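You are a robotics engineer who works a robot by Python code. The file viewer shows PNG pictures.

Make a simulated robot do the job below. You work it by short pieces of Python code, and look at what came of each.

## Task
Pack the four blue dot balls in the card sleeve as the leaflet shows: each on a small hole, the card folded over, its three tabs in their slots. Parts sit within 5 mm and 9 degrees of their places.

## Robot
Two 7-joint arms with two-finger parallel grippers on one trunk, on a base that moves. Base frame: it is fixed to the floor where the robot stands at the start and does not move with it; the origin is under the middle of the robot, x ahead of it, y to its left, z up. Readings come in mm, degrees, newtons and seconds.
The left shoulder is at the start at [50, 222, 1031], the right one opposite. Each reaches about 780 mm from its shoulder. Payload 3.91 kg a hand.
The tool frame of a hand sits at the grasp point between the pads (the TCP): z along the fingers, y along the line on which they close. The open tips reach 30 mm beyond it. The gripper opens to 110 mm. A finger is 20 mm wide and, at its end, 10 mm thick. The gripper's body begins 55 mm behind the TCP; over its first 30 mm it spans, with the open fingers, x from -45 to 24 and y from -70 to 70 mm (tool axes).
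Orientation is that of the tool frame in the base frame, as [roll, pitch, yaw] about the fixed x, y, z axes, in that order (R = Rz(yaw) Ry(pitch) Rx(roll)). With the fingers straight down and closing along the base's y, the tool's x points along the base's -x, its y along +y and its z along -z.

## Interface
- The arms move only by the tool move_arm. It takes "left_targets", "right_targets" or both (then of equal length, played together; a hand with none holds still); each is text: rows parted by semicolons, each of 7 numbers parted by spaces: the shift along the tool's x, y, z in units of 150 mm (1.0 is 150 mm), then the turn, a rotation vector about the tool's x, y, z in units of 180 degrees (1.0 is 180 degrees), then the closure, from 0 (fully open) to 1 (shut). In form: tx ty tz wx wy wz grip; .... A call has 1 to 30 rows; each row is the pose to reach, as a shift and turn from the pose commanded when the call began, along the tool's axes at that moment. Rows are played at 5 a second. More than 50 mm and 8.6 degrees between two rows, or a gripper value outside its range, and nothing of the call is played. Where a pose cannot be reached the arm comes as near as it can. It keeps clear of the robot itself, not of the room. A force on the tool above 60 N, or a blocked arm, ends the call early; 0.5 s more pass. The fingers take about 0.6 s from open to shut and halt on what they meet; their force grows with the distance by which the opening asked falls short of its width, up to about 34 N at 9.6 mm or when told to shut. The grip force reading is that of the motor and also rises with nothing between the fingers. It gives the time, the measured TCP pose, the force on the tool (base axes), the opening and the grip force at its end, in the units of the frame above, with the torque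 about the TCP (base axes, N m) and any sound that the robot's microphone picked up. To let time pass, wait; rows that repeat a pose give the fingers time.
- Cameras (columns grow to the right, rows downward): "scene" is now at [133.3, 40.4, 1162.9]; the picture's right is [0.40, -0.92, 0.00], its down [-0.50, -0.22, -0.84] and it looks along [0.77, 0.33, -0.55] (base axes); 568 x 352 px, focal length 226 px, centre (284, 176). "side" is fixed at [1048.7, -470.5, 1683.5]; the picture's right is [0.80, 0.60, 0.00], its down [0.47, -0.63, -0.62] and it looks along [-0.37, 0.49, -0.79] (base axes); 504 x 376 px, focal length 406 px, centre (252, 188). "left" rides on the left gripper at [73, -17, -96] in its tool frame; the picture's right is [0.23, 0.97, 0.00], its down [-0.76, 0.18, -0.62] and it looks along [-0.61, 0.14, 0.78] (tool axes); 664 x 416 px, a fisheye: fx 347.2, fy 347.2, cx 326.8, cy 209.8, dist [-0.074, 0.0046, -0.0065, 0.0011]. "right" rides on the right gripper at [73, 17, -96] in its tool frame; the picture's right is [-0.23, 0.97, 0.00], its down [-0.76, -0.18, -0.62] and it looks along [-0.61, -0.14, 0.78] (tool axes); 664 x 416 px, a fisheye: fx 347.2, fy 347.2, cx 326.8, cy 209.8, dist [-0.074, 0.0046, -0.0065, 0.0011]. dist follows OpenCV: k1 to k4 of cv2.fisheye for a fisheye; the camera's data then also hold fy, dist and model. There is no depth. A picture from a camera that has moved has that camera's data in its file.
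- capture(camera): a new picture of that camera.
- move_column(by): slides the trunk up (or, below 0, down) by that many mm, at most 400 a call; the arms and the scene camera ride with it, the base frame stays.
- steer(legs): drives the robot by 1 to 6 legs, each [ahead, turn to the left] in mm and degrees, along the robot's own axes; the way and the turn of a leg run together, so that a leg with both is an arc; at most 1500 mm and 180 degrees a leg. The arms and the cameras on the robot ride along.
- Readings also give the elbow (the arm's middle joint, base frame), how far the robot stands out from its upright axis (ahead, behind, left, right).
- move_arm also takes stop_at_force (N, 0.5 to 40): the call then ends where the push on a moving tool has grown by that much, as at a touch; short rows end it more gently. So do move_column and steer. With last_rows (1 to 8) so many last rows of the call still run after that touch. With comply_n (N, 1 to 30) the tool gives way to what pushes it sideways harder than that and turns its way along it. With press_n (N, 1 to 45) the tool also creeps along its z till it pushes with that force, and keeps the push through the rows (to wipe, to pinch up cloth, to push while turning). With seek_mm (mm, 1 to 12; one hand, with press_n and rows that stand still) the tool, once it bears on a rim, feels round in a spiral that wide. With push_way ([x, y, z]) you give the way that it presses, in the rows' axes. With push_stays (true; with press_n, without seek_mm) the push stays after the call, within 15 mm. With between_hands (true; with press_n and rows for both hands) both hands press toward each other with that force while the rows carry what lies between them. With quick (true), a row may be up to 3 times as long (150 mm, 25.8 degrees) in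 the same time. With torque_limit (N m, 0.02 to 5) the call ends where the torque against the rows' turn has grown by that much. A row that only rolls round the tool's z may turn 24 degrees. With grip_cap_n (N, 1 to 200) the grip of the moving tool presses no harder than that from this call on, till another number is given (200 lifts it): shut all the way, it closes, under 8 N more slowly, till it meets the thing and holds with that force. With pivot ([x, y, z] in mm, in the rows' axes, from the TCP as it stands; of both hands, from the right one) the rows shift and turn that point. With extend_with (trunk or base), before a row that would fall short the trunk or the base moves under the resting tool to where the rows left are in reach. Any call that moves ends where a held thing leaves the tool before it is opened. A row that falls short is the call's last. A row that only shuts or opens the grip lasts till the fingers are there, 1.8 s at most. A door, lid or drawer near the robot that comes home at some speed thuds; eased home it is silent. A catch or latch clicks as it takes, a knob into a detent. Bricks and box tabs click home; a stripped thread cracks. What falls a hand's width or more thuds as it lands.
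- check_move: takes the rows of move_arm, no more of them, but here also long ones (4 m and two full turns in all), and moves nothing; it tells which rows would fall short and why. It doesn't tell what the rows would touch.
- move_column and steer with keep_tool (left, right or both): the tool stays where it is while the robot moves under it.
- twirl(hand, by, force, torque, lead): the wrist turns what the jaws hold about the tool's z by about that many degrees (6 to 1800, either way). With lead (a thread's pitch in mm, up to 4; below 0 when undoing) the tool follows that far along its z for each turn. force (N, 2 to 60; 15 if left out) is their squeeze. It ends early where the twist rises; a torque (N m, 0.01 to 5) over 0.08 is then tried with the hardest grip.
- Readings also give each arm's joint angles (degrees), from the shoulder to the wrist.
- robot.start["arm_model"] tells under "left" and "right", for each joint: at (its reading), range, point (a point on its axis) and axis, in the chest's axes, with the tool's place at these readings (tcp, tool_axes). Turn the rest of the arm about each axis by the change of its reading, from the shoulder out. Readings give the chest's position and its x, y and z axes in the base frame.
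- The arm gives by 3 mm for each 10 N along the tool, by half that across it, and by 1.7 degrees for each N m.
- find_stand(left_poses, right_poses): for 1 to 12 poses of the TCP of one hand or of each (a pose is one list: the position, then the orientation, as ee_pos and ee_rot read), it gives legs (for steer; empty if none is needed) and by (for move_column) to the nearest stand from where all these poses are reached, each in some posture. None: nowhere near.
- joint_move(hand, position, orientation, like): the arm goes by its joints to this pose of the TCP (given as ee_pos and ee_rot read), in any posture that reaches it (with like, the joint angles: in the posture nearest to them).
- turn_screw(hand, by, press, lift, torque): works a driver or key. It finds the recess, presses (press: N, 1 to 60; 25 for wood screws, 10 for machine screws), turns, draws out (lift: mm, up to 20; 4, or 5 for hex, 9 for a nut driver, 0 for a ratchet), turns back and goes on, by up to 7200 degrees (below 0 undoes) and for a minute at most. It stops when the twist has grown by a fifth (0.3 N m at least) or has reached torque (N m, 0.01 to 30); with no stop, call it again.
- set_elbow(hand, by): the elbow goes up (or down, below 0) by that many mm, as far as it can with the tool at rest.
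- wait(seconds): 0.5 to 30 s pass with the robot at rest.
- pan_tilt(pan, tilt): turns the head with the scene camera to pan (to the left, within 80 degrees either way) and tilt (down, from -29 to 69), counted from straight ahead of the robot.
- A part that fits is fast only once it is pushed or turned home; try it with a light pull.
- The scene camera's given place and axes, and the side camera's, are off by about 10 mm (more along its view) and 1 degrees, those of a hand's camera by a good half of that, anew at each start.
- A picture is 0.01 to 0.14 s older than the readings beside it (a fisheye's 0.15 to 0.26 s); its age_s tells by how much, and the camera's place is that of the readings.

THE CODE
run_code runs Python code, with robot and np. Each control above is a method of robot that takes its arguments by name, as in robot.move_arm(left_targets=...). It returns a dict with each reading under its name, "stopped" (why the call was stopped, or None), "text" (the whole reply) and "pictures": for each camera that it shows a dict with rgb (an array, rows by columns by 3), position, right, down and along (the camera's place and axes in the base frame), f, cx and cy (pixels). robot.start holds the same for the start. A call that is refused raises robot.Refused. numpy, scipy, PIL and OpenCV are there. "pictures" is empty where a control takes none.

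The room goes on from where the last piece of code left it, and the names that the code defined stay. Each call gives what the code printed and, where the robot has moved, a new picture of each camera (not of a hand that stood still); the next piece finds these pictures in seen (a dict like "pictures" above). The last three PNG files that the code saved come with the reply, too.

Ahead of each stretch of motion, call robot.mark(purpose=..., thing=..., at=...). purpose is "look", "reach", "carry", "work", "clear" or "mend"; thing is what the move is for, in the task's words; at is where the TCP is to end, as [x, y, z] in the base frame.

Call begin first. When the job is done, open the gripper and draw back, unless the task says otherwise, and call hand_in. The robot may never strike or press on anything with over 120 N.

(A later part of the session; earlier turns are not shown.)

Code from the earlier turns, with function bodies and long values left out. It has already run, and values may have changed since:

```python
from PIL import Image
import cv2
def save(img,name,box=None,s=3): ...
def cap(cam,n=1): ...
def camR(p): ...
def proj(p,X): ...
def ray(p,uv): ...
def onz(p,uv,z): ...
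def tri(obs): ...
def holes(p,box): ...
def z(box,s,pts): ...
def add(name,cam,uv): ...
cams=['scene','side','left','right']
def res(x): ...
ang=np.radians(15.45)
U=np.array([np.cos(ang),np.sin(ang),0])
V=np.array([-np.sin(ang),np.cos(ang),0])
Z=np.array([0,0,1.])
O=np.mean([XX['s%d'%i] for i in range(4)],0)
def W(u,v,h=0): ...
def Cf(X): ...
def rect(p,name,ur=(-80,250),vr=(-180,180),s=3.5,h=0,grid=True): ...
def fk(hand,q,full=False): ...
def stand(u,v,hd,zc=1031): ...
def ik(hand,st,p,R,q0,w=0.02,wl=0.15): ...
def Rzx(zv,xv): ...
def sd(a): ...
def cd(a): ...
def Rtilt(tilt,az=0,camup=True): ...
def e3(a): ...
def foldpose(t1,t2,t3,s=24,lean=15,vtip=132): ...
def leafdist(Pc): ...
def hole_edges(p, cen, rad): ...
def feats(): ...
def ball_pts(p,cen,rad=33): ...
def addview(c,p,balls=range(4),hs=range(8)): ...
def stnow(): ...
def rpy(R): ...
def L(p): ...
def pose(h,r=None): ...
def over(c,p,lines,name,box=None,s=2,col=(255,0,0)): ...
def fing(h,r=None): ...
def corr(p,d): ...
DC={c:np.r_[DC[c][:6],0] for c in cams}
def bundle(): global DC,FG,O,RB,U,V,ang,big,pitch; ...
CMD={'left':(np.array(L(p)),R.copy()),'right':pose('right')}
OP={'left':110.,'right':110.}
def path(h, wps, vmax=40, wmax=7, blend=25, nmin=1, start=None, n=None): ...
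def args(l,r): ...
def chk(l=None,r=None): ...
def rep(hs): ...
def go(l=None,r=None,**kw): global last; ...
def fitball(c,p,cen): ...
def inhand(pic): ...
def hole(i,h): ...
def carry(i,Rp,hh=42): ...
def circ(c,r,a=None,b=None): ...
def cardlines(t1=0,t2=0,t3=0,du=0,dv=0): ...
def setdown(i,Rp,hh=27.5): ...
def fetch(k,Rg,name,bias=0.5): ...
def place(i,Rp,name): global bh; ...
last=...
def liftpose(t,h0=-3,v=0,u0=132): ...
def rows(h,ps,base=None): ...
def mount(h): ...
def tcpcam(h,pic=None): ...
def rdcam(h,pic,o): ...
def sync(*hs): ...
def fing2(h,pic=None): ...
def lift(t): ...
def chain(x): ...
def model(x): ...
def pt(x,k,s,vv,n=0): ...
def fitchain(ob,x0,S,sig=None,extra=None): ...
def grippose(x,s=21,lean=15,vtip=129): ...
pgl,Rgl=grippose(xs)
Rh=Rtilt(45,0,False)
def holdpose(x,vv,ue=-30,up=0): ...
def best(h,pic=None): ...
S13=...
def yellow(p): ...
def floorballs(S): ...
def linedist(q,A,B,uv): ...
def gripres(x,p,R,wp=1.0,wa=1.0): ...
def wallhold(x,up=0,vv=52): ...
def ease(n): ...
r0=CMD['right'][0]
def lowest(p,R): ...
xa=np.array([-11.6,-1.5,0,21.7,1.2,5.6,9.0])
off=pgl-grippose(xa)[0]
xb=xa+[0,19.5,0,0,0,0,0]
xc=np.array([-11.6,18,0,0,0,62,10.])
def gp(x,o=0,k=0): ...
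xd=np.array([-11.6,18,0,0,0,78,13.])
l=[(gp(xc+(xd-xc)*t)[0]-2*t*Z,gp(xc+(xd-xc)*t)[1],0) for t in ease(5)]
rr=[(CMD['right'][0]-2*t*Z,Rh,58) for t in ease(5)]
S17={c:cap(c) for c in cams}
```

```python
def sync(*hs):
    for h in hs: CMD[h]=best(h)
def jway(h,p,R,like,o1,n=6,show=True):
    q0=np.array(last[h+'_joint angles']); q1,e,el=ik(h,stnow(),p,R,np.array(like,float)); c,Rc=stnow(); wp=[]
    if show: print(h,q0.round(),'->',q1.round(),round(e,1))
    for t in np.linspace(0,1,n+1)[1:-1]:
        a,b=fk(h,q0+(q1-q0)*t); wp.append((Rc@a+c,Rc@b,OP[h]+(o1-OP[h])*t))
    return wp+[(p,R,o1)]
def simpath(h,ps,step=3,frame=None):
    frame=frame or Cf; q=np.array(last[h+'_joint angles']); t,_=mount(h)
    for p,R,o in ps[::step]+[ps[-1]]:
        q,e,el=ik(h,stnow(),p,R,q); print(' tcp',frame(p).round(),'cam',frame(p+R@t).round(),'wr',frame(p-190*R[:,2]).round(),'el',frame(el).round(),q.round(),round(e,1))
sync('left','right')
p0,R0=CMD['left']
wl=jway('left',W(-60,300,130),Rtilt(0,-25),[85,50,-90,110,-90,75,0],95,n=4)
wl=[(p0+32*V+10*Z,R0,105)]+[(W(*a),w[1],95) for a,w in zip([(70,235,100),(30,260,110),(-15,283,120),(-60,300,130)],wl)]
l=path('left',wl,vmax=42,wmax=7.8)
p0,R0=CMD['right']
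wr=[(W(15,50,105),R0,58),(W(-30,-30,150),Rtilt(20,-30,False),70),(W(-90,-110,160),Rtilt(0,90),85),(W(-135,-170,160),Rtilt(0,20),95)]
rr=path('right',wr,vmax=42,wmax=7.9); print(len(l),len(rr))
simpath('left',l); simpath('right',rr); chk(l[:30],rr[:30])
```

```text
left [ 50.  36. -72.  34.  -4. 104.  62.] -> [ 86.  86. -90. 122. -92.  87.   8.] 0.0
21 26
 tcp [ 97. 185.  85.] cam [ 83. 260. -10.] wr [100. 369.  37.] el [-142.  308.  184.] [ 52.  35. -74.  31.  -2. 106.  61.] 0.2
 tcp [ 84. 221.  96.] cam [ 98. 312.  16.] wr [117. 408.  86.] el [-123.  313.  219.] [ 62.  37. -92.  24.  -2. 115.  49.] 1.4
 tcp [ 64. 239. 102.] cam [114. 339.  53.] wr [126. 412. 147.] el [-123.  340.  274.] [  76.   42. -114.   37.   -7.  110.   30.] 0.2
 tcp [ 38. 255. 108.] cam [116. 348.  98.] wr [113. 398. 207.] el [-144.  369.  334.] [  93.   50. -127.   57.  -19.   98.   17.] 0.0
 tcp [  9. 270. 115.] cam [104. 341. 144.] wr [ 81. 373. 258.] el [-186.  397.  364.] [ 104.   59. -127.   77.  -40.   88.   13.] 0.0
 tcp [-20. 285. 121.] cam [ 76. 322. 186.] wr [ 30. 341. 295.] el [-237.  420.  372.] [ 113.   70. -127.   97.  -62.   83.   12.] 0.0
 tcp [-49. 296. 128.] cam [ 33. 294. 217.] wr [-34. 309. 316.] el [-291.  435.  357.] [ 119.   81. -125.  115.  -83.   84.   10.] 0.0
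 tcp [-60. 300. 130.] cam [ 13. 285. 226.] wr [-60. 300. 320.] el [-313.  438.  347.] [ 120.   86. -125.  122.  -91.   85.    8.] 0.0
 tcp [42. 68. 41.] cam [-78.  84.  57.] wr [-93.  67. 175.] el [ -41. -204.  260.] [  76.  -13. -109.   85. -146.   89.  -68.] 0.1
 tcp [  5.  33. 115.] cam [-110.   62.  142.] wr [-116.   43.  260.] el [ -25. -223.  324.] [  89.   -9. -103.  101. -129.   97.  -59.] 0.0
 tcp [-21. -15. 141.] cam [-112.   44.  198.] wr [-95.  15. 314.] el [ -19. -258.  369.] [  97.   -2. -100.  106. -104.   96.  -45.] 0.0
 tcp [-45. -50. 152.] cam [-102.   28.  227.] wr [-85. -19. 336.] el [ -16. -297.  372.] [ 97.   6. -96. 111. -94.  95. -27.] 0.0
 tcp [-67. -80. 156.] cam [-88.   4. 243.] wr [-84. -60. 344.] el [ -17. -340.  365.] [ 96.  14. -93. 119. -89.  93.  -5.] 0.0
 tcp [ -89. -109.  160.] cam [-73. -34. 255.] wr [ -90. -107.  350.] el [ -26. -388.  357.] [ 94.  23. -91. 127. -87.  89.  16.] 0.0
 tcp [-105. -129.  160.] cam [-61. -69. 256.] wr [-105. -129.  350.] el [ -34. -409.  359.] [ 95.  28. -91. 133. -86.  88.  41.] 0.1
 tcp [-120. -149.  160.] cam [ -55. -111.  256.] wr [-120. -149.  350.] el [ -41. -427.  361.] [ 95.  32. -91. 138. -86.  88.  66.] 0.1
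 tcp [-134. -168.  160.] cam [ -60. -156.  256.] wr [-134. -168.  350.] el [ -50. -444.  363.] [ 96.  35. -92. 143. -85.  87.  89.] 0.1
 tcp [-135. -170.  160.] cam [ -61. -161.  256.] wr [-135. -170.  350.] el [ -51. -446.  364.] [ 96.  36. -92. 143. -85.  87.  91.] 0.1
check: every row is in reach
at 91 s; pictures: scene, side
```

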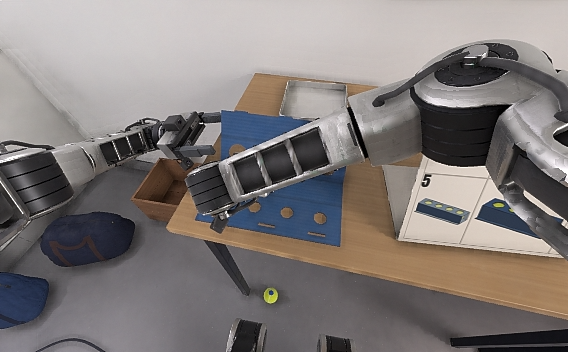

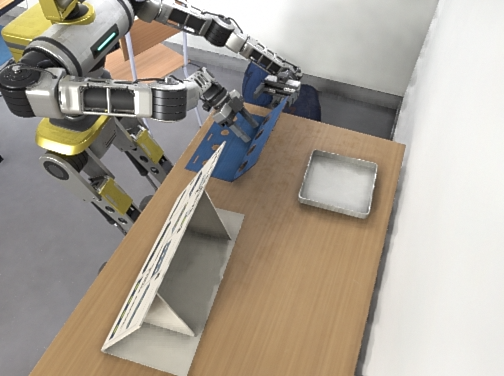

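```python
robot.mark(purpose="mend",thing="fallen blue dot balls, to find them",at=L(l[-1][0]))
go(l,[(*CMD['right'],58)]*3+rr)
last=robot.pan_tilt(pan=0,tilt=69)
S18={c:cap(c) for c in cams}; floorballs(S18)
```

```text
t 97.1 stopped None {"left joints allow a turn about the tool's z of": [180.0, -160.0], "right joints allow a turn about the tool's z of": [80.0, -260.0]}
  left card [-61.  301.9 131.8] err [-1.5  1.5  1.8] 0.6 F [0.8 0.1 0. ] T [0.05 0.01 0.02] open 95.5 0.0 q [ 106.   87. -110.  122.  -91.   86.    7.] el [-315.  437.  341.]
  right card [-134.5 -170.2  159.7] err [ 0.6 -0.1 -0.3] 0.1 F [-0.2 -0.7  0.6] T [-0.01 -0.03  0.01] open 95.3 0.1 q [ 88.  35. -84. 144. -88.  94.  92.] el [ -46. -445.  327.]
scene [493.  96.] 30 base [1582. -907.] card [  789. -1352.]
scene [554. 101.] 82 base [ 1667. -1270.] card [  772. -1725.]
scene [507.  99.] 31 base [1582. -987.] card [  768. -1429.]
scene [537. 101.] 85 base [ 1626. -1165.] card [  762. -1613.]
scene [567. 102.] 8 base [ 1677. -1344.] card [  763. -1799.]
scene [262. 218.] 114 base [391. 210.] card [-54.  46.]
side [ 43. 145.] 5 base [-873.  121.] card [-1294.   304.]
left [411.   3.] 122 base [373. 202.] card [-73.  43.]
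left [650. 284.] 14 base [-1080. -2815.] card [-2291. -2465.]
left [650. 295.] 9 base [-1306. -3151.] card [-2600. -2728.]
at 98 s; pictures: scene, right, left, side
```

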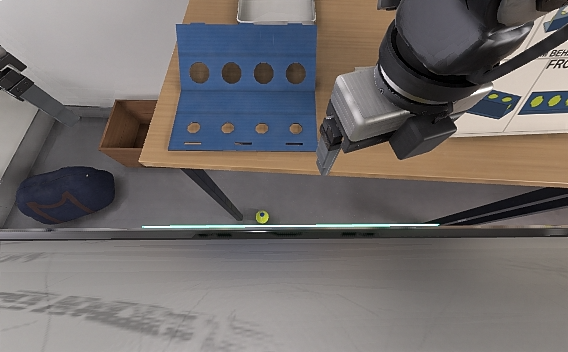

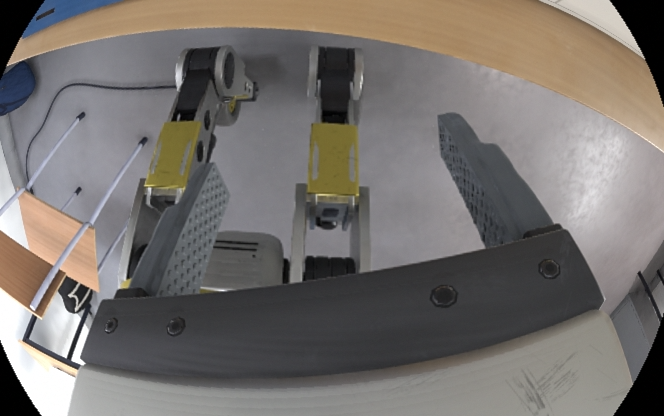

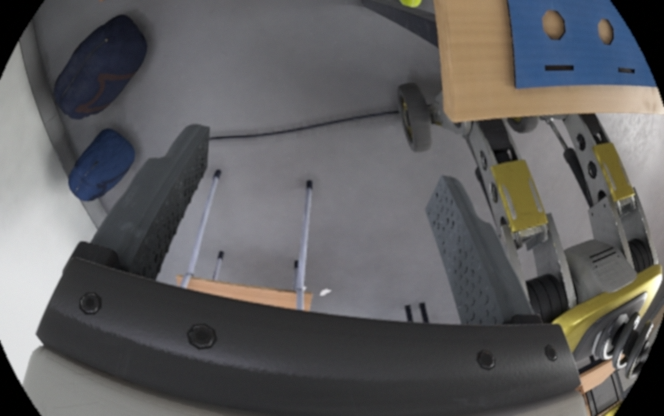

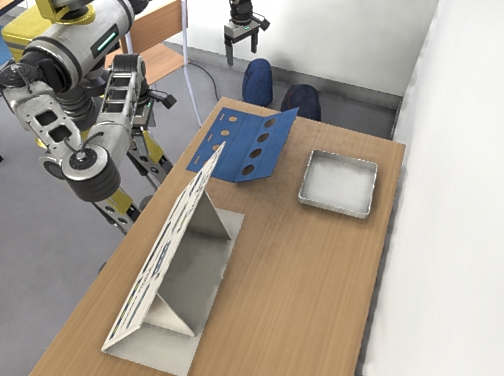

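```python
save(S18['right']['rgb'],'a.png',(0,20,400,380),3.3)
save(S18['left']['rgb'],'b.png',(280,40,664,416),3.3)
def floormap(Ss,name,ur=(-2500,700),vr=(-2000,1200),s=0.35):
    ims=[]
    for c,p in Ss:
        q=corr(p,DC[c]); im,us,vs=rect(q,None,ur,vr,s,h=-O[2]+20,grid=False)
        vv,uu=np.meshgrid(vs,us); X=O+uu[...,None]*U+vv[...,None]*V-(O[2]-20)*Z
        im[((X-q['position'])@q['along'])/np.linalg.norm(X-q['position'],axis=2)<0.3]=0
        for u in range(ur[0]//500*500,ur[1],500): cv2.line(im,(0,int((ur[1]-u)*s)),(9999,int((ur[1]-u)*s)),(255,0,0),1); cv2.putText(im,str(u),(2,int((ur[1]-u)*s)-2),0,.4,(255,255,0))
        for v in range(vr[0]//500*500,vr[1],500): cv2.line(im,(int((vr[1]-v)*s),0),(int((vr[1]-v)*s),9999),(255,0,0),1); cv2.putText(im,str(v),(int((vr[1]-v)*s)+2,12),0,.4,(255,255,0))
        ims.append(im)
    if len(ims)%2: ims.append(ims[0]*0)
    Image.fromarray(np.vstack([np.hstack(ims[i:i+2]) for i in range(0,len(ims),2)])).save(name)
floormap([('left',S18['left']),('right',S18['right']),('side',S18['side']),('scene',S17['scene'])],'c.png',s=0.2)
```

```text
at 98 s; pictures: a.png, b.png, c.png
```

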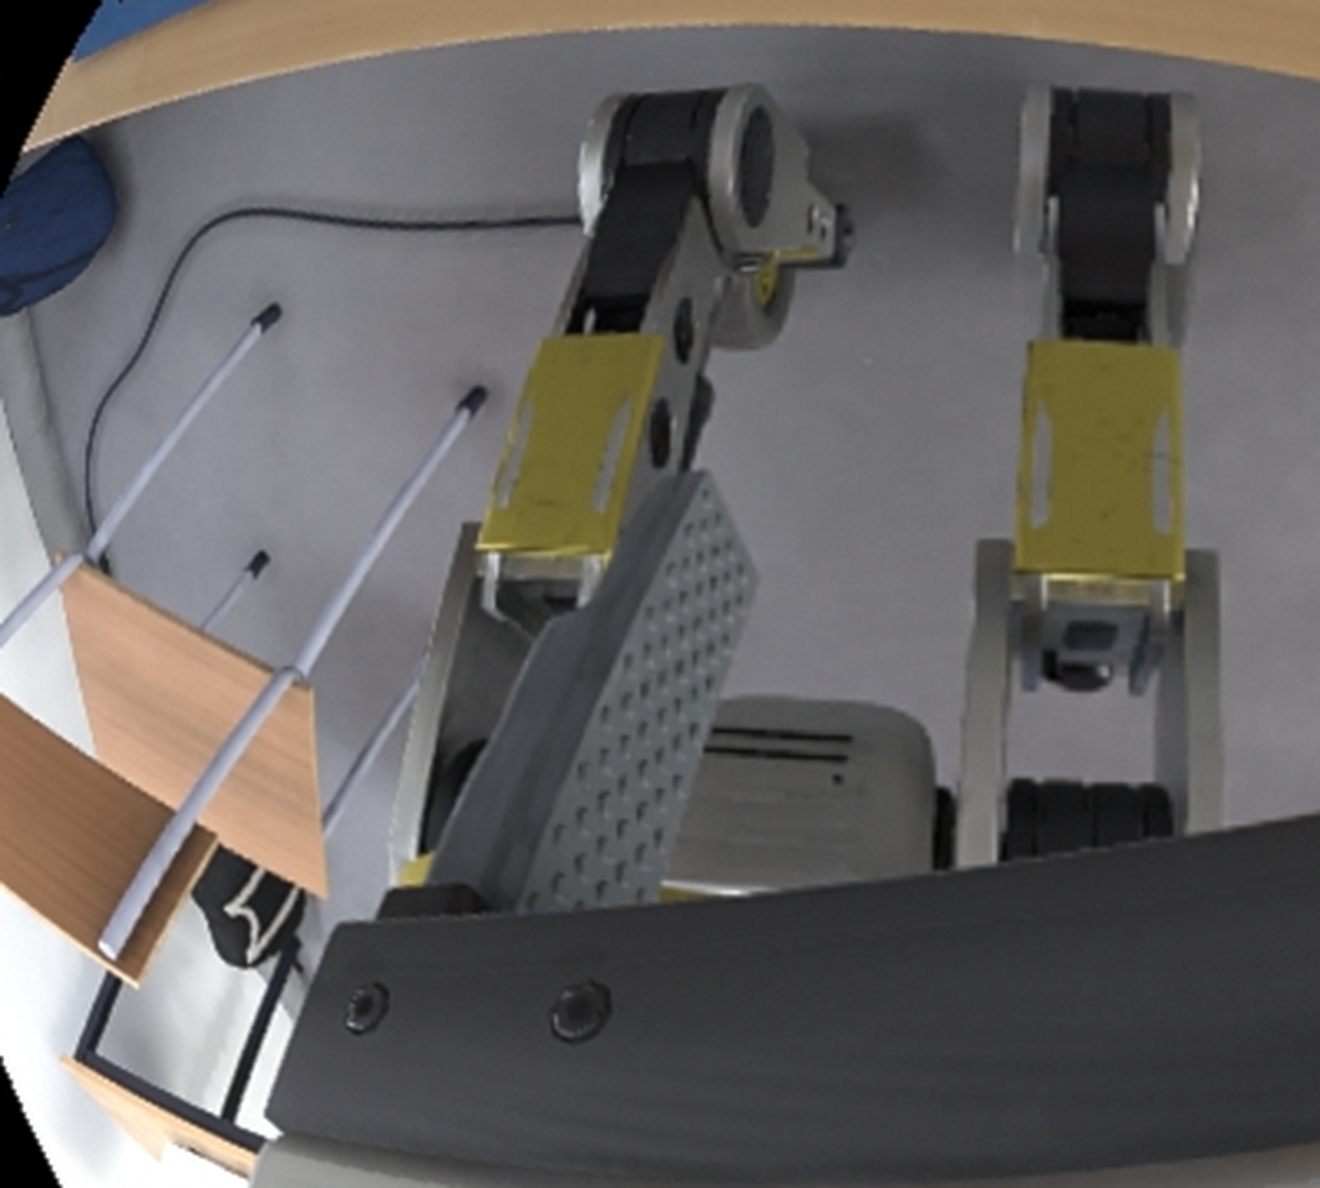

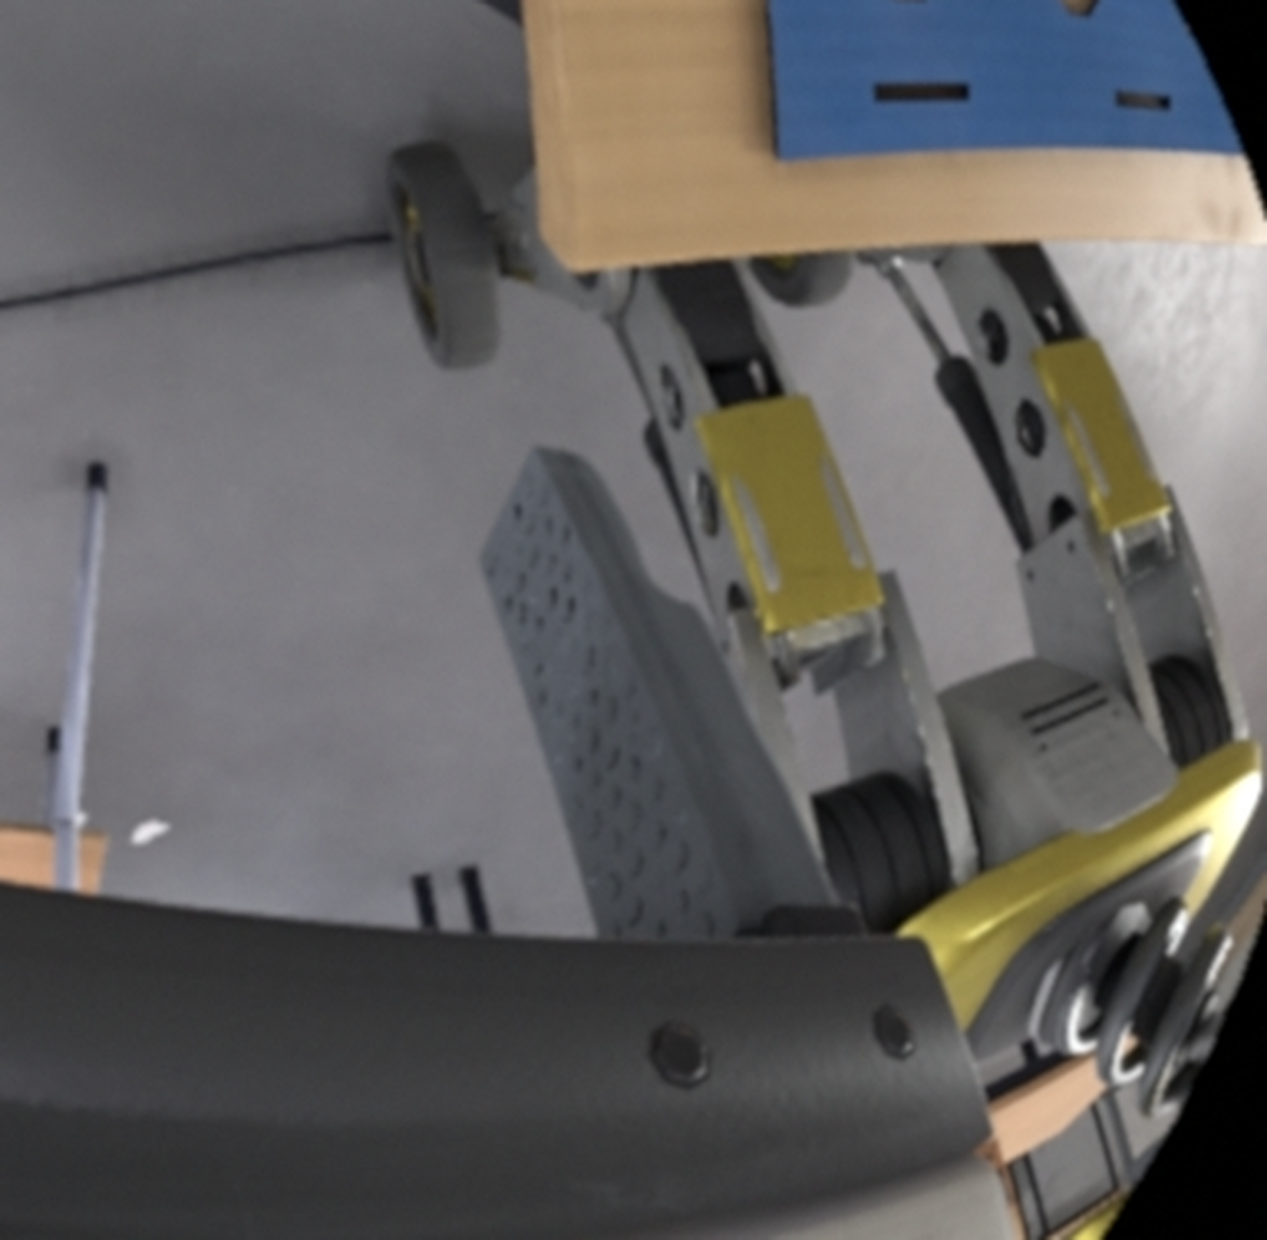

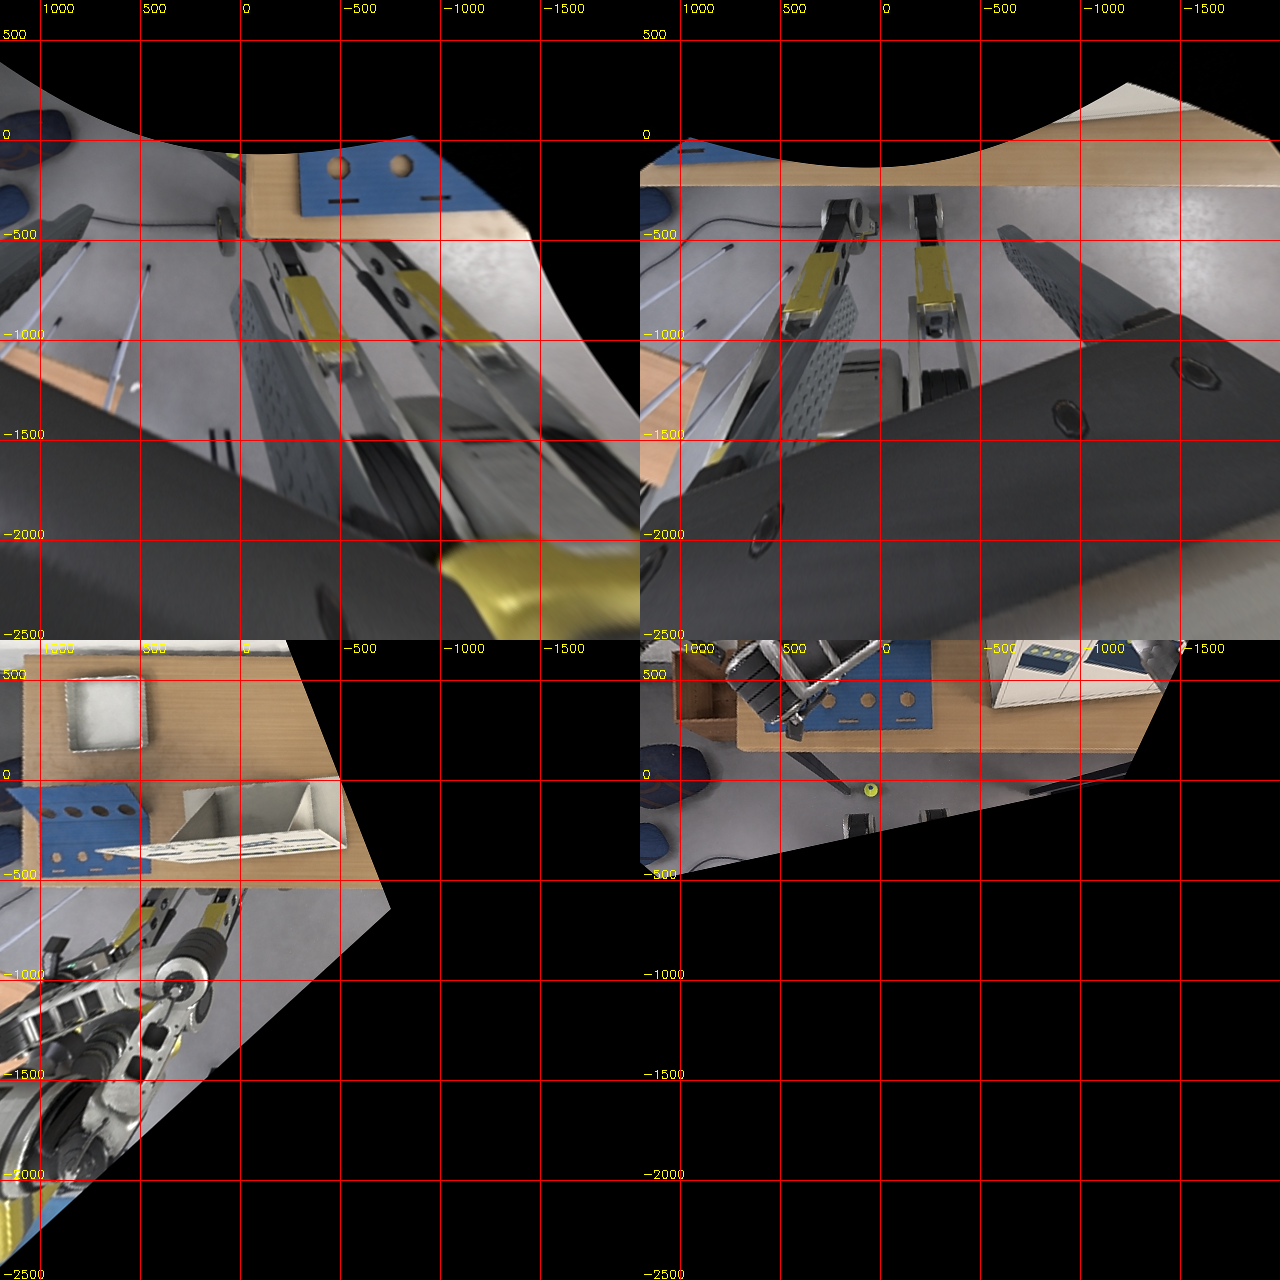

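```python
def where():
    c,Rc=stnow(); print('robot',Cf(c).round()[:2],'z',c[2],'heading',round(np.degrees(np.arctan2(Rc[1,0],Rc[0,0])-ang),1),'out',last['stands out'],'travel',last['trunk travel left (down, up)'],last['stopped'],last.get('heard'))
robot.mark(purpose="mend",thing="fallen blue dot balls, to find them",at=L(pose('left')[0]-380*U))
last=robot.pan_tilt(pan=-8,tilt=50)
last=robot.steer(legs=[[-380,6]]); where()
S19={c:cap(c) for c in cams}; floorballs(S19)
save(S19['scene']['rgb'],'a.png',None,2.5)
```

```text
robot [-747. -125.] z 1138.2 heading 9.3 out [430.0, 293.0, 581.0, 436.0] travel [-380.0, 102.0] None None
scene [403.  16.] 50 base [4650. -666.] card [ 3808. -1953.]
scene [379.  41.] 25 base [3470. -338.] card [ 2761. -1317.]
scene [263. 165.] 45 base [896. 369.] card [476.  63.]
scene [277. 165.] 54 base [924. 273.] card [477. -38.]
scene [258. 235.] 98 base [391. 209.] card [-54.  46.]
at 102 s; pictures: scene, right, left, side, a.png
```

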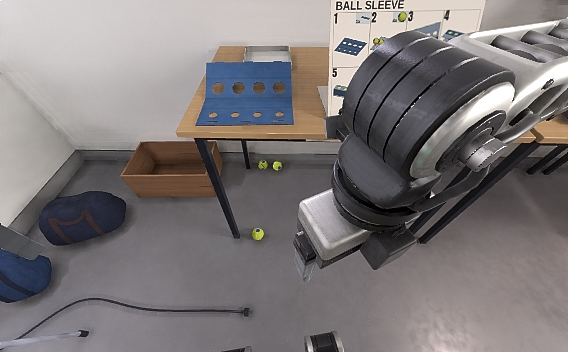

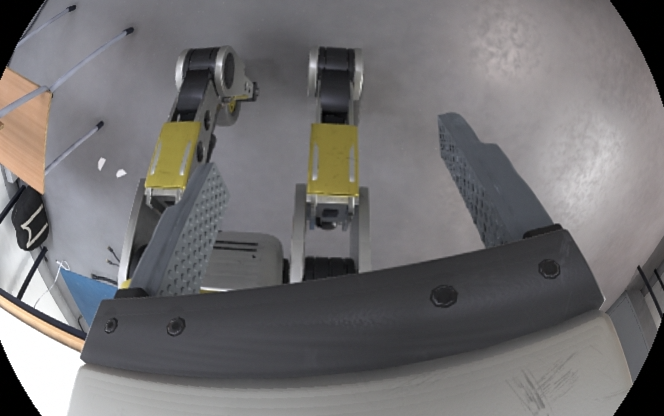

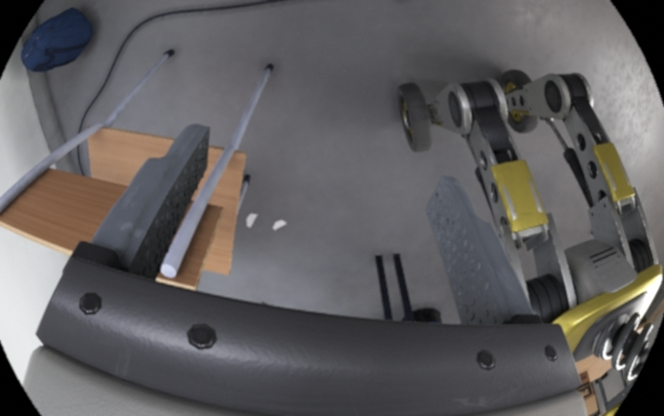

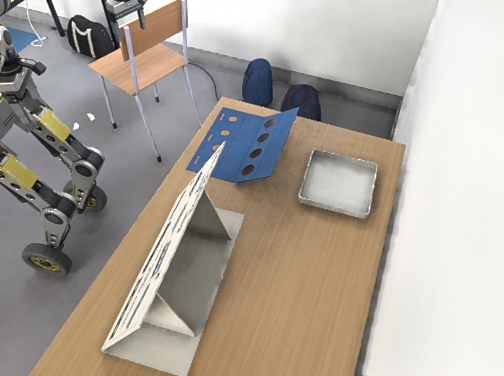

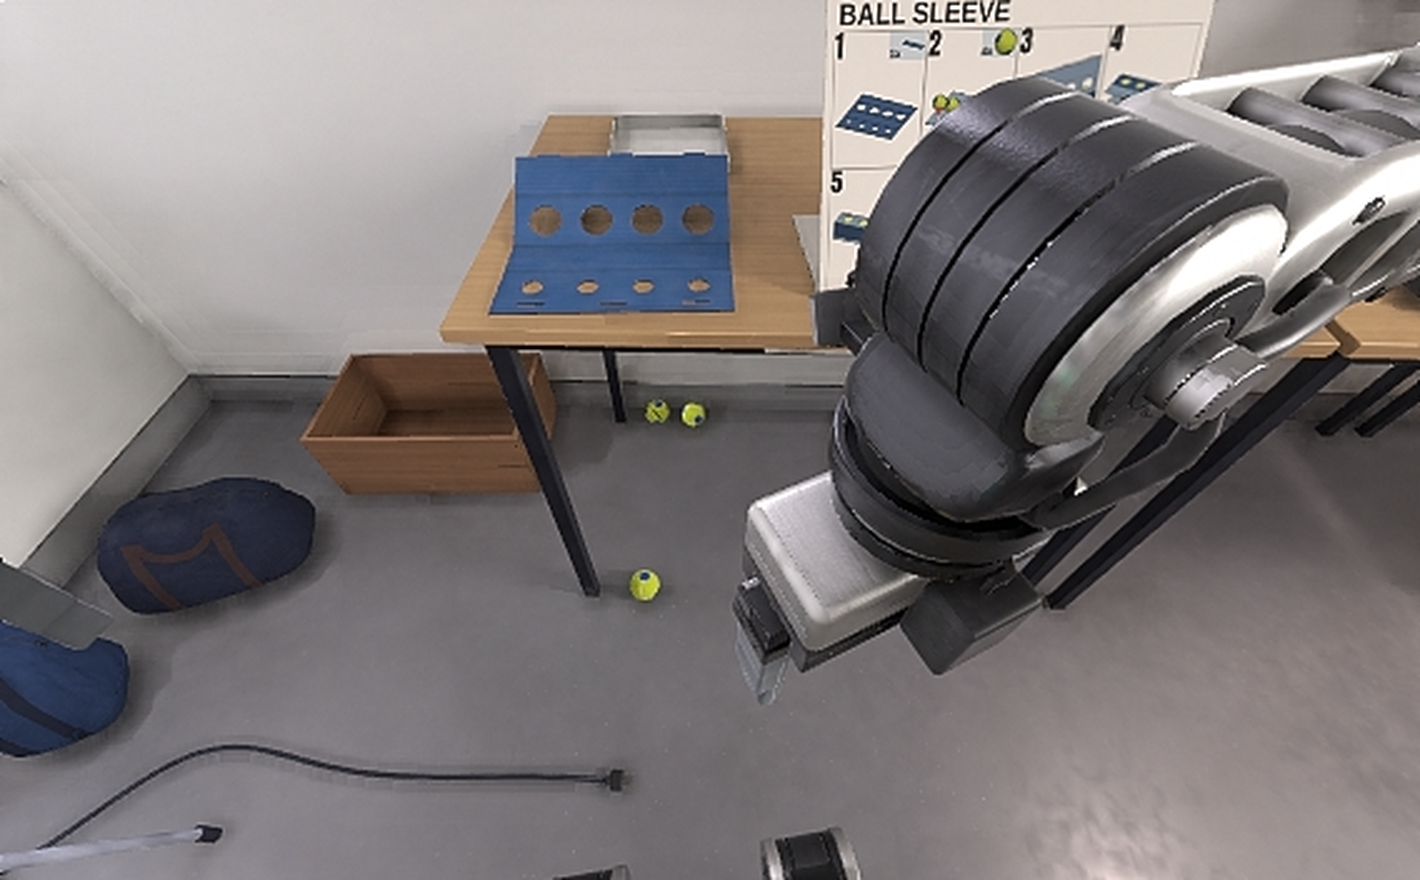

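```python
q=corr(S19['scene'],DC['scene'])
for nm,uv in [('skirt',(740,404)),('skirt2',(260,400)),('far leg',(621,422)),('near leg',(590,597)),('right legs',(1052,607)),('crate',(350,492)),('crate',(540,492)),('plug',(615,780))]:
    print(nm,Cf(onz(q,np.array(uv)/2.5,0))[0,:2].round())
for uv in [(700,346),(700,353)]:
    d=ray(q,np.array(uv)/2.5)[0]
    print('apron',[(q['position']+d*((W(u,0)-q['position'])@U/(d@U)))[2].round() for u in (-98,-75,-60)])
save(S19['scene']['rgb'],'a.png',(190,125,340,185),8)
ob=[('scene',a,np.array(uv)) for a,uv in zip([(0,0,146),(0,0,-146),(3,58,146),(3,58,-146),(2,36,103.7),(2,36,-103.7),(0,52,103.7),(0,52,-103.7)],[(168,150),(316,151),(176,24),(317,25),(199.5,73.5),(296,73.5),(193.5,128),(296,128.5)])]
ob+=[('left',a,np.array(uv)) for a,uv in zip([(0,0,146),(0,52,103.7),(0,52,34.6),(0,16,100)],[(516,87.5),(554,25),(606,32),(559.5,68)])]
ob+=[('side',a,np.array(uv)) for a,uv in zip([(3,58,146),(3,58,-146),(2,0,-146)],[(298,107),(271,176),(233,183)])]
xr=fitchain(ob,[-14,18,0,0,0,45,0],S18,sig=[50,50,50,1,2,50,3])
over('side',S18['side'],model(xr),'b.png',(170,60,330,210),6)
over('scene',S18['scene'],model(xr),'c.png',(140,10,340,180),5)
```

```text
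skirt [ 546. -175.]
skirt2 [ 534. 1259.]
far leg [468. 169.]
near leg [-66. 174.]
right legs [ -68. -869.]
crate [210. 847.]
crate [220. 350.]
plug [-426.   70.]
apron [np.float64(779.0), np.float64(759.0), np.float64(746.0)]
apron [np.float64(768.0), np.float64(748.0), np.float64(734.0)]
fit [-16.   14.3   2.5   0.6  -1.4  34.1  -0. ] res [ 0.9  1.1  2.4  0.9 -0.1  0.2  0.4 -0.4  0.2 -0.4  0.1  0.   0.9  0.2  0.4  0.2 -0.7  1.1 -0.5  0.1 -0.7 -1.  -0.8 -0.9  0.9  0.1 -0.2 -0.1 -0.1 -0.2 -0.
 -0.1  0.1  0.6 -0.7 -0.2 -0. ]
at 102 s; pictures: a.png, b.png, c.png
```

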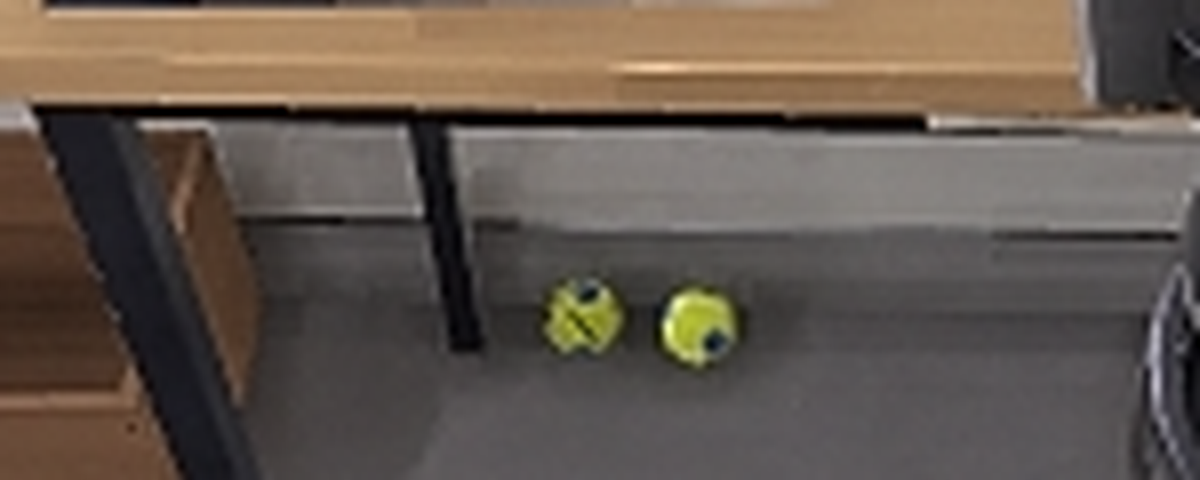

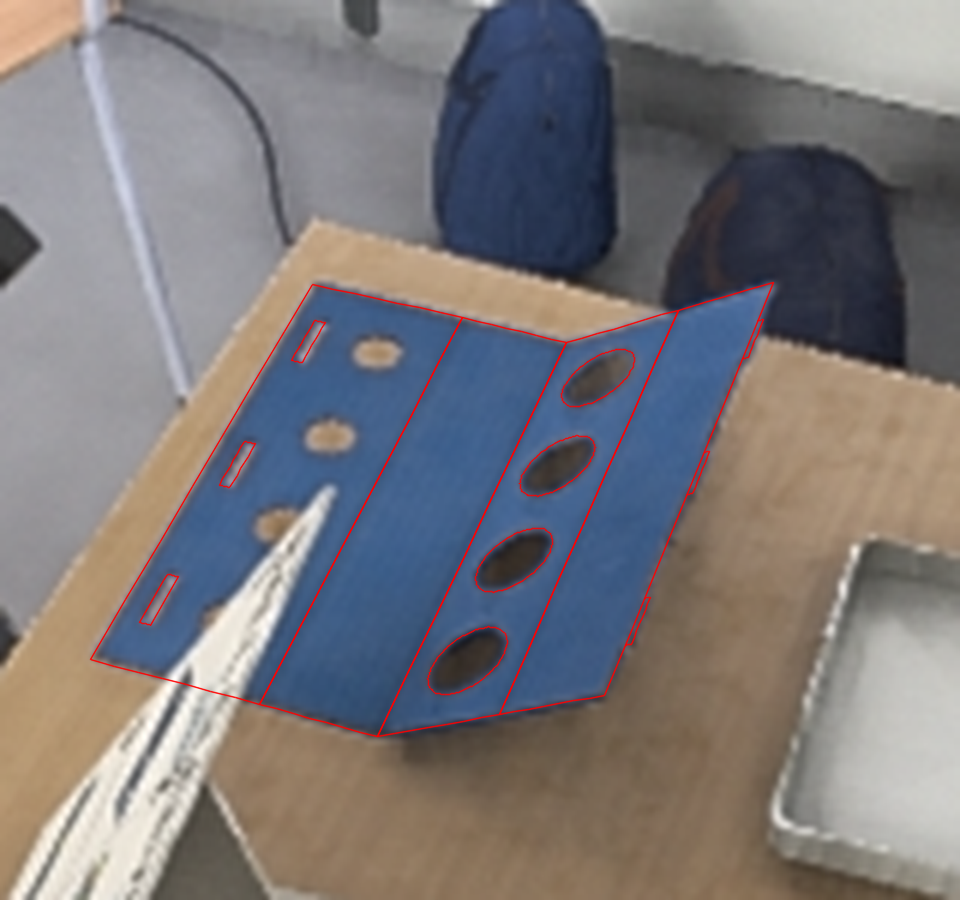

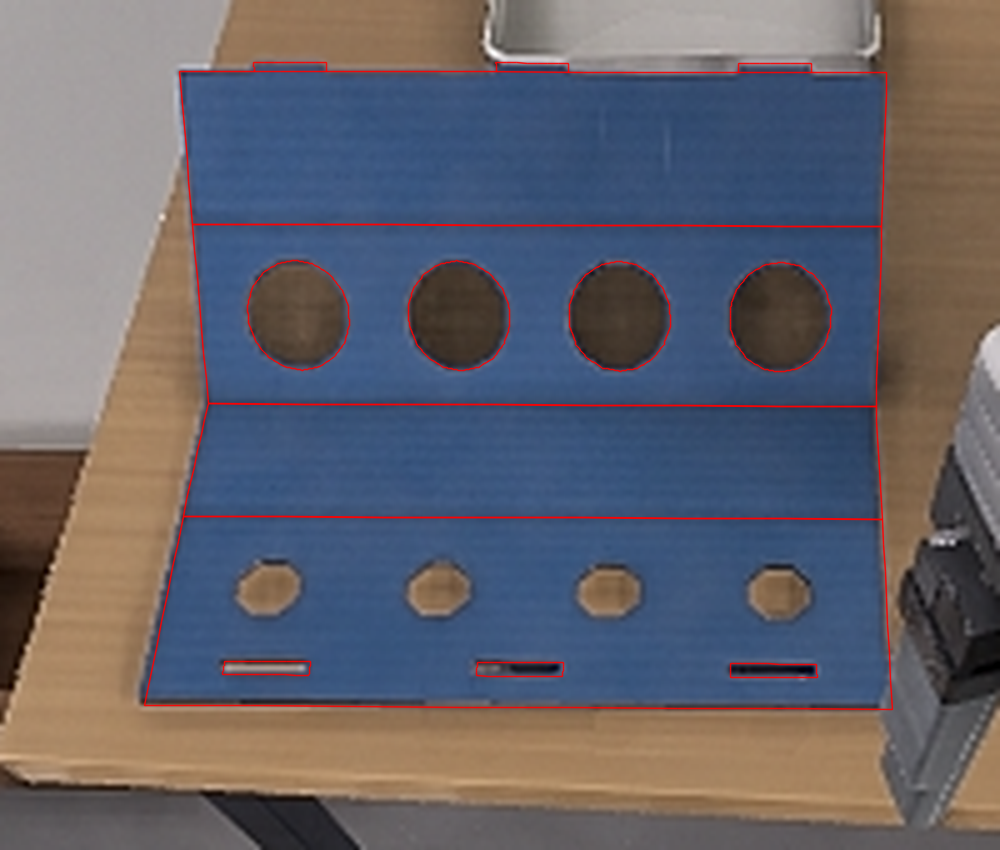

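```python
def RF(X): c,Rc=stnow(); return (np.array(X)-[c[0],c[1],0])@Rc
def RB_(x,y,zz): c,Rc=stnow(); return np.array([c[0],c[1],0])+Rc@np.array([x,y,zz])
def hd(): c,Rc=stnow(); return np.degrees(np.arctan2(Rc[1,0],Rc[0,0])-ang)
q=corr(S18['scene'],DC['scene']); d=ray(q,(284,225))[0]; X=q['position']+d*(1140-q['position'][2])/d[2]
print('chest front',((X-[119.8,-1.1,0])@[0.946,0.3241,0]).round())
sync('left','right')
zs=last['chest position'][2]
po=RB_(430,-330,zs-290); Ro=Rtilt(85,hd()+42)
wr=jway('right',po,Ro,[35,45,-50,90,-10,50,60],80)
rr=path('right',wr,vmax=44,wmax=8); print(len(rr)); simpath('right',rr,frame=RF)
if len(rr)<=30 and chk(None,rr):
    robot.mark(purpose="mend",thing="fallen blue dot balls, to find them",at=L(po))
    go(None,rr)
    S20={c:cap(c) for c in cams}; floorballs(S20); save(S20['scene']['rgb'],'a.png',None,2.5)
```

```text
chest front 113.0
right [ 88.  35. -84. 144. -88.  94.  92.] -> [-15.  35.  14.  93. -56.  51. -91.] 0.0
23
 tcp [233. -95. 962.] cam [ 309.  -91. 1057.] wr [ 235. -100. 1151.] el [ 304. -379. 1127.] [ 87.  36. -84. 143. -88.  93.  89.] 0.1
 tcp [236. -53. 974.] cam [ 323.  -54. 1058.] wr [ 270. -105. 1153.] el [ 296. -388. 1101.] [ 80.  37. -77. 138. -82.  83.  67.] 0.1
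 tcp [256. -23. 992.] cam [ 348.  -36. 1070.] wr [ 312. -126. 1142.] el [ 277. -402. 1068.] [ 71.  41. -69. 131. -76.  73.  41.] 0.0
 tcp [ 296.  -16. 1007.] cam [ 386.  -52. 1082.] wr [ 354. -164. 1111.] el [ 246. -419. 1030.] [ 59.  45. -60. 124. -68.  64.  13.] 0.0
 tcp [ 354.  -43. 1004.] cam [ 426. -112. 1074.] wr [ 383. -223. 1058.] el [ 199. -435.  991.] [ 42.  48. -47. 116. -59.  56. -18.] 0.0
 tcp [ 410. -112.  971.] cam [ 445. -208. 1038.] wr [ 384. -299.  989.] el [ 136. -443.  956.] [ 20.  50. -29. 109. -51.  51. -48.] 0.0
 tcp [ 439. -213.  914.] cam [ 425. -311.  984.] wr [ 350. -380.  921.] el [  67. -435.  930.] [ -1.  46.  -8. 101. -48.  49. -73.] 0.0
 tcp [ 431. -319.  854.] cam [ 379. -395.  935.] wr [ 294. -450.  871.] el [  11. -418.  916.] [-15.  40.   9.  94. -50.  48. -92.] 0.0
 tcp [ 430. -330.  848.] cam [ 375. -402.  929.] wr [ 289. -457.  865.] el [   8. -414.  914.] [-16.  40.  10.  93. -50.  48. -95.] 0.0
check: every row is in reach
t 107.5 stopped None {"right joints allow a turn about the tool's z of": [330.0, -90.0]}
  right card [-270.4 -377.4   45.6] err [-1.8  2.8 -1.5] 0.3 F [0.  0.4 0.5] T [ 0.04 -0.    0.03] open 80.5 0.1 q [ -17.   46.    4.   93.  -38.   43. -102.] el [-666. -555.  134.]
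scene [403.  16.] 51 base [4643. -664.] card [ 3801. -1950.]
scene [384.  42.] 62 base [3456. -401.] card [ 2730. -1374.]
scene [377.  83.] 10 base [2307. -357.] card [ 1636. -1020.]
scene [386.  85.] 13 base [2292. -451.] card [ 1597. -1107.]
scene [396.  87.] 11 base [2279. -540.] card [ 1560. -1188.]
scene [423.  90.] 31 base [2296. -800.] card [ 1506. -1443.]
scene [434.  90.] 30 base [2333. -900.] card [ 1515. -1549.]
scene [444.  90.] 31 base [2368. -999.] card [ 1522. -1654.]
scene [454.  89.] 29 base [ 2411. -1099.] card [ 1535. -1762.]
scene [405.  89.] 12 base [2262. -626.] card [ 1521. -1266.]
scene [263. 165.] 49 base [895. 371.] card [476.  64.]
scene [277. 165.] 55 base [925. 272.] card [477. -39.]
scene [349. 183.] 64 base [ 912. -235.] card [ 327. -523.]
scene [258. 235.] 95 base [391. 210.] card [-54.  46.]
right [578.   4.] 79 base [6260. 2523.] card [6223.  678.]
right [604.  19.] 74 base [5721. 1722.] card [5487.   54.]
right [628.  35.] 71 base [5298. 1096.] card [4910. -434.]
right [639.  52.] 9 base [4487.  682.] card [4016. -612.]
at 108 s; pictures: scene, right, side, a.png
```

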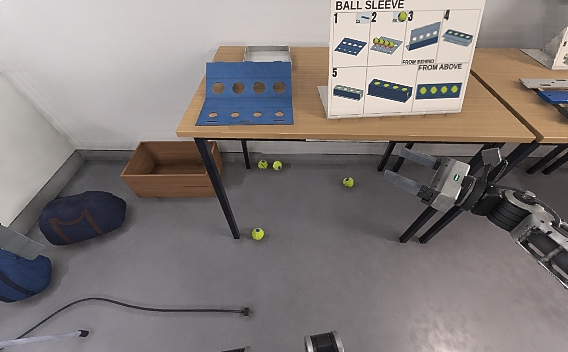

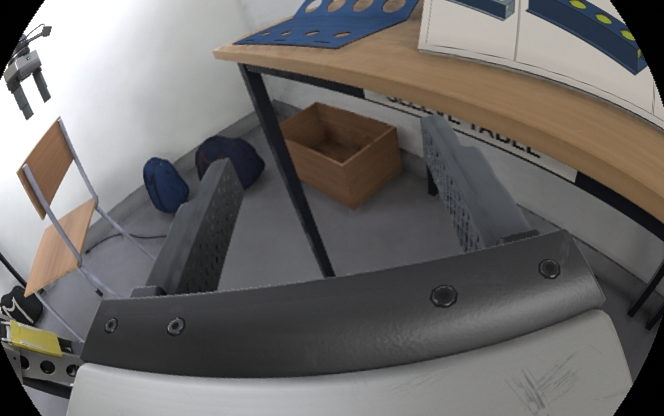

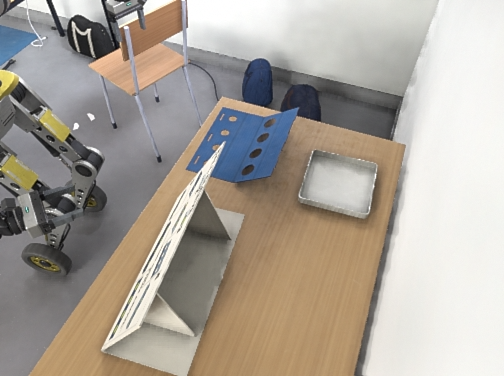

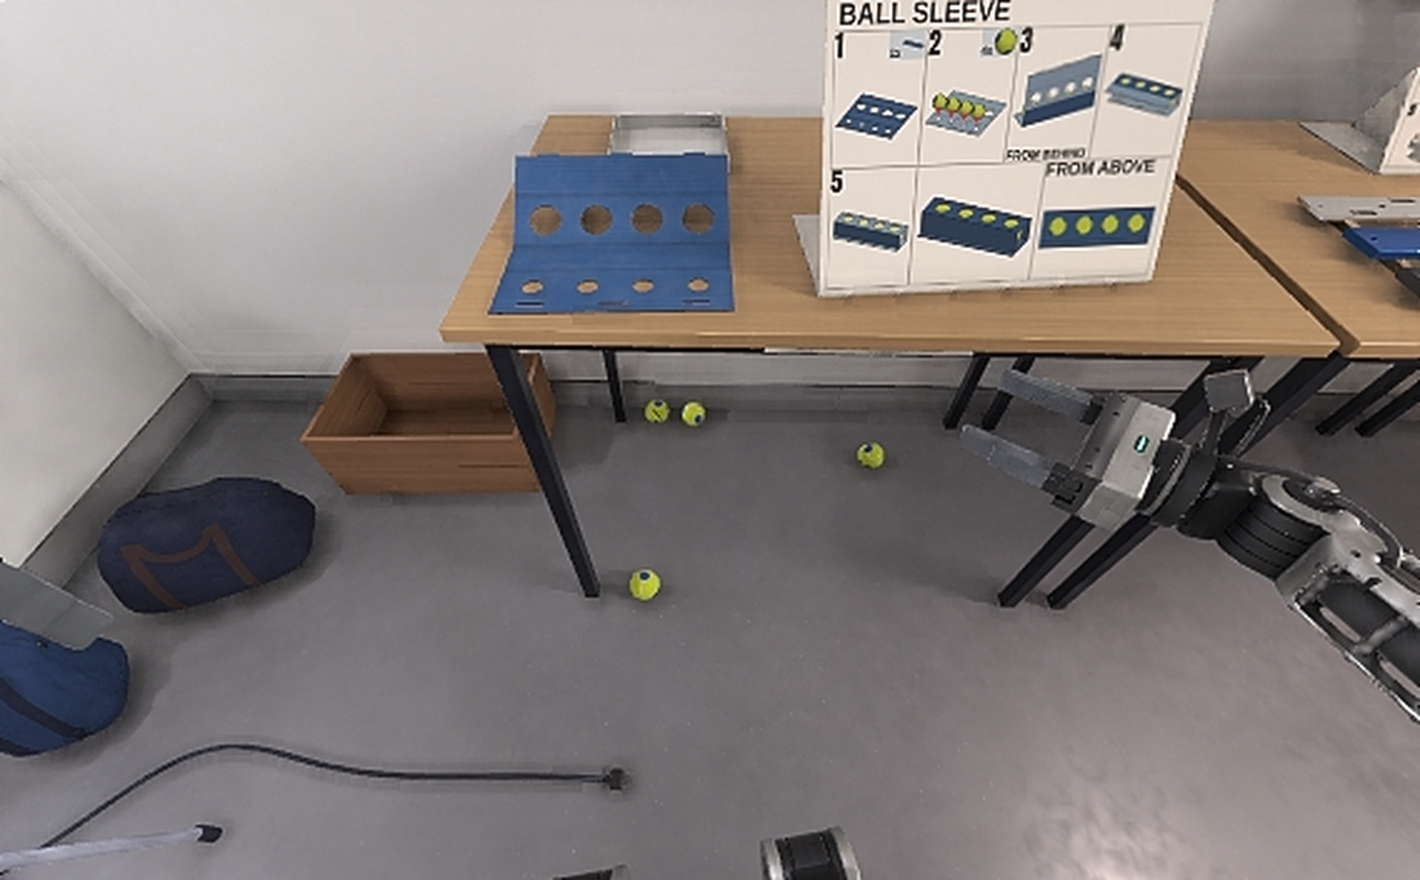

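```python
q=corr(S18['left'],DC['left']); rect(q,'a.png',(-130,20),(-20,230),5,h=-1.2)
q=corr(S13['right'],DC['right']); rect(q,'b.png',(-130,20),(-100,150),5,h=-1.2)
q=corr(S20['right'],DC['right']); save(S20['right']['rgb'],'c.png',(200,20,664,260),3)
for nm,uv in [('apron',(300,85)),('sign',(364,110)),('sign',(575,181)),('apron',(600,196)),('top under',(500,140))]:
    d=ray(q,uv)[0]
    print(nm,[(Cf(q['position']+d*((W(u,0)-q['position'])@U/(d@U)))+[0,0,O[2]]).round().tolist() for u in (-101,-75,-60)])
```

```text
apron [[-101.0, -88.0, 758.0], [-75.0, -42.0, 737.0], [-60.0, -16.0, 725.0]]
sign [[-101.0, -205.0, 749.0], [-75.0, -173.0, 727.0], [-60.0, -155.0, 715.0]]
sign [[-101.0, -436.0, 767.0], [-75.0, -433.0, 747.0], [-60.0, -431.0, 736.0]]
apron [[-101.0, -461.0, 766.0], [-75.0, -461.0, 746.0], [-60.0, -460.0, 735.0]]
top under [[-101.0, -366.0, 772.0], [-75.0, -354.0, 753.0], [-60.0, -347.0, 742.0]]
at 108 s; pictures: a.png, b.png, c.png
```

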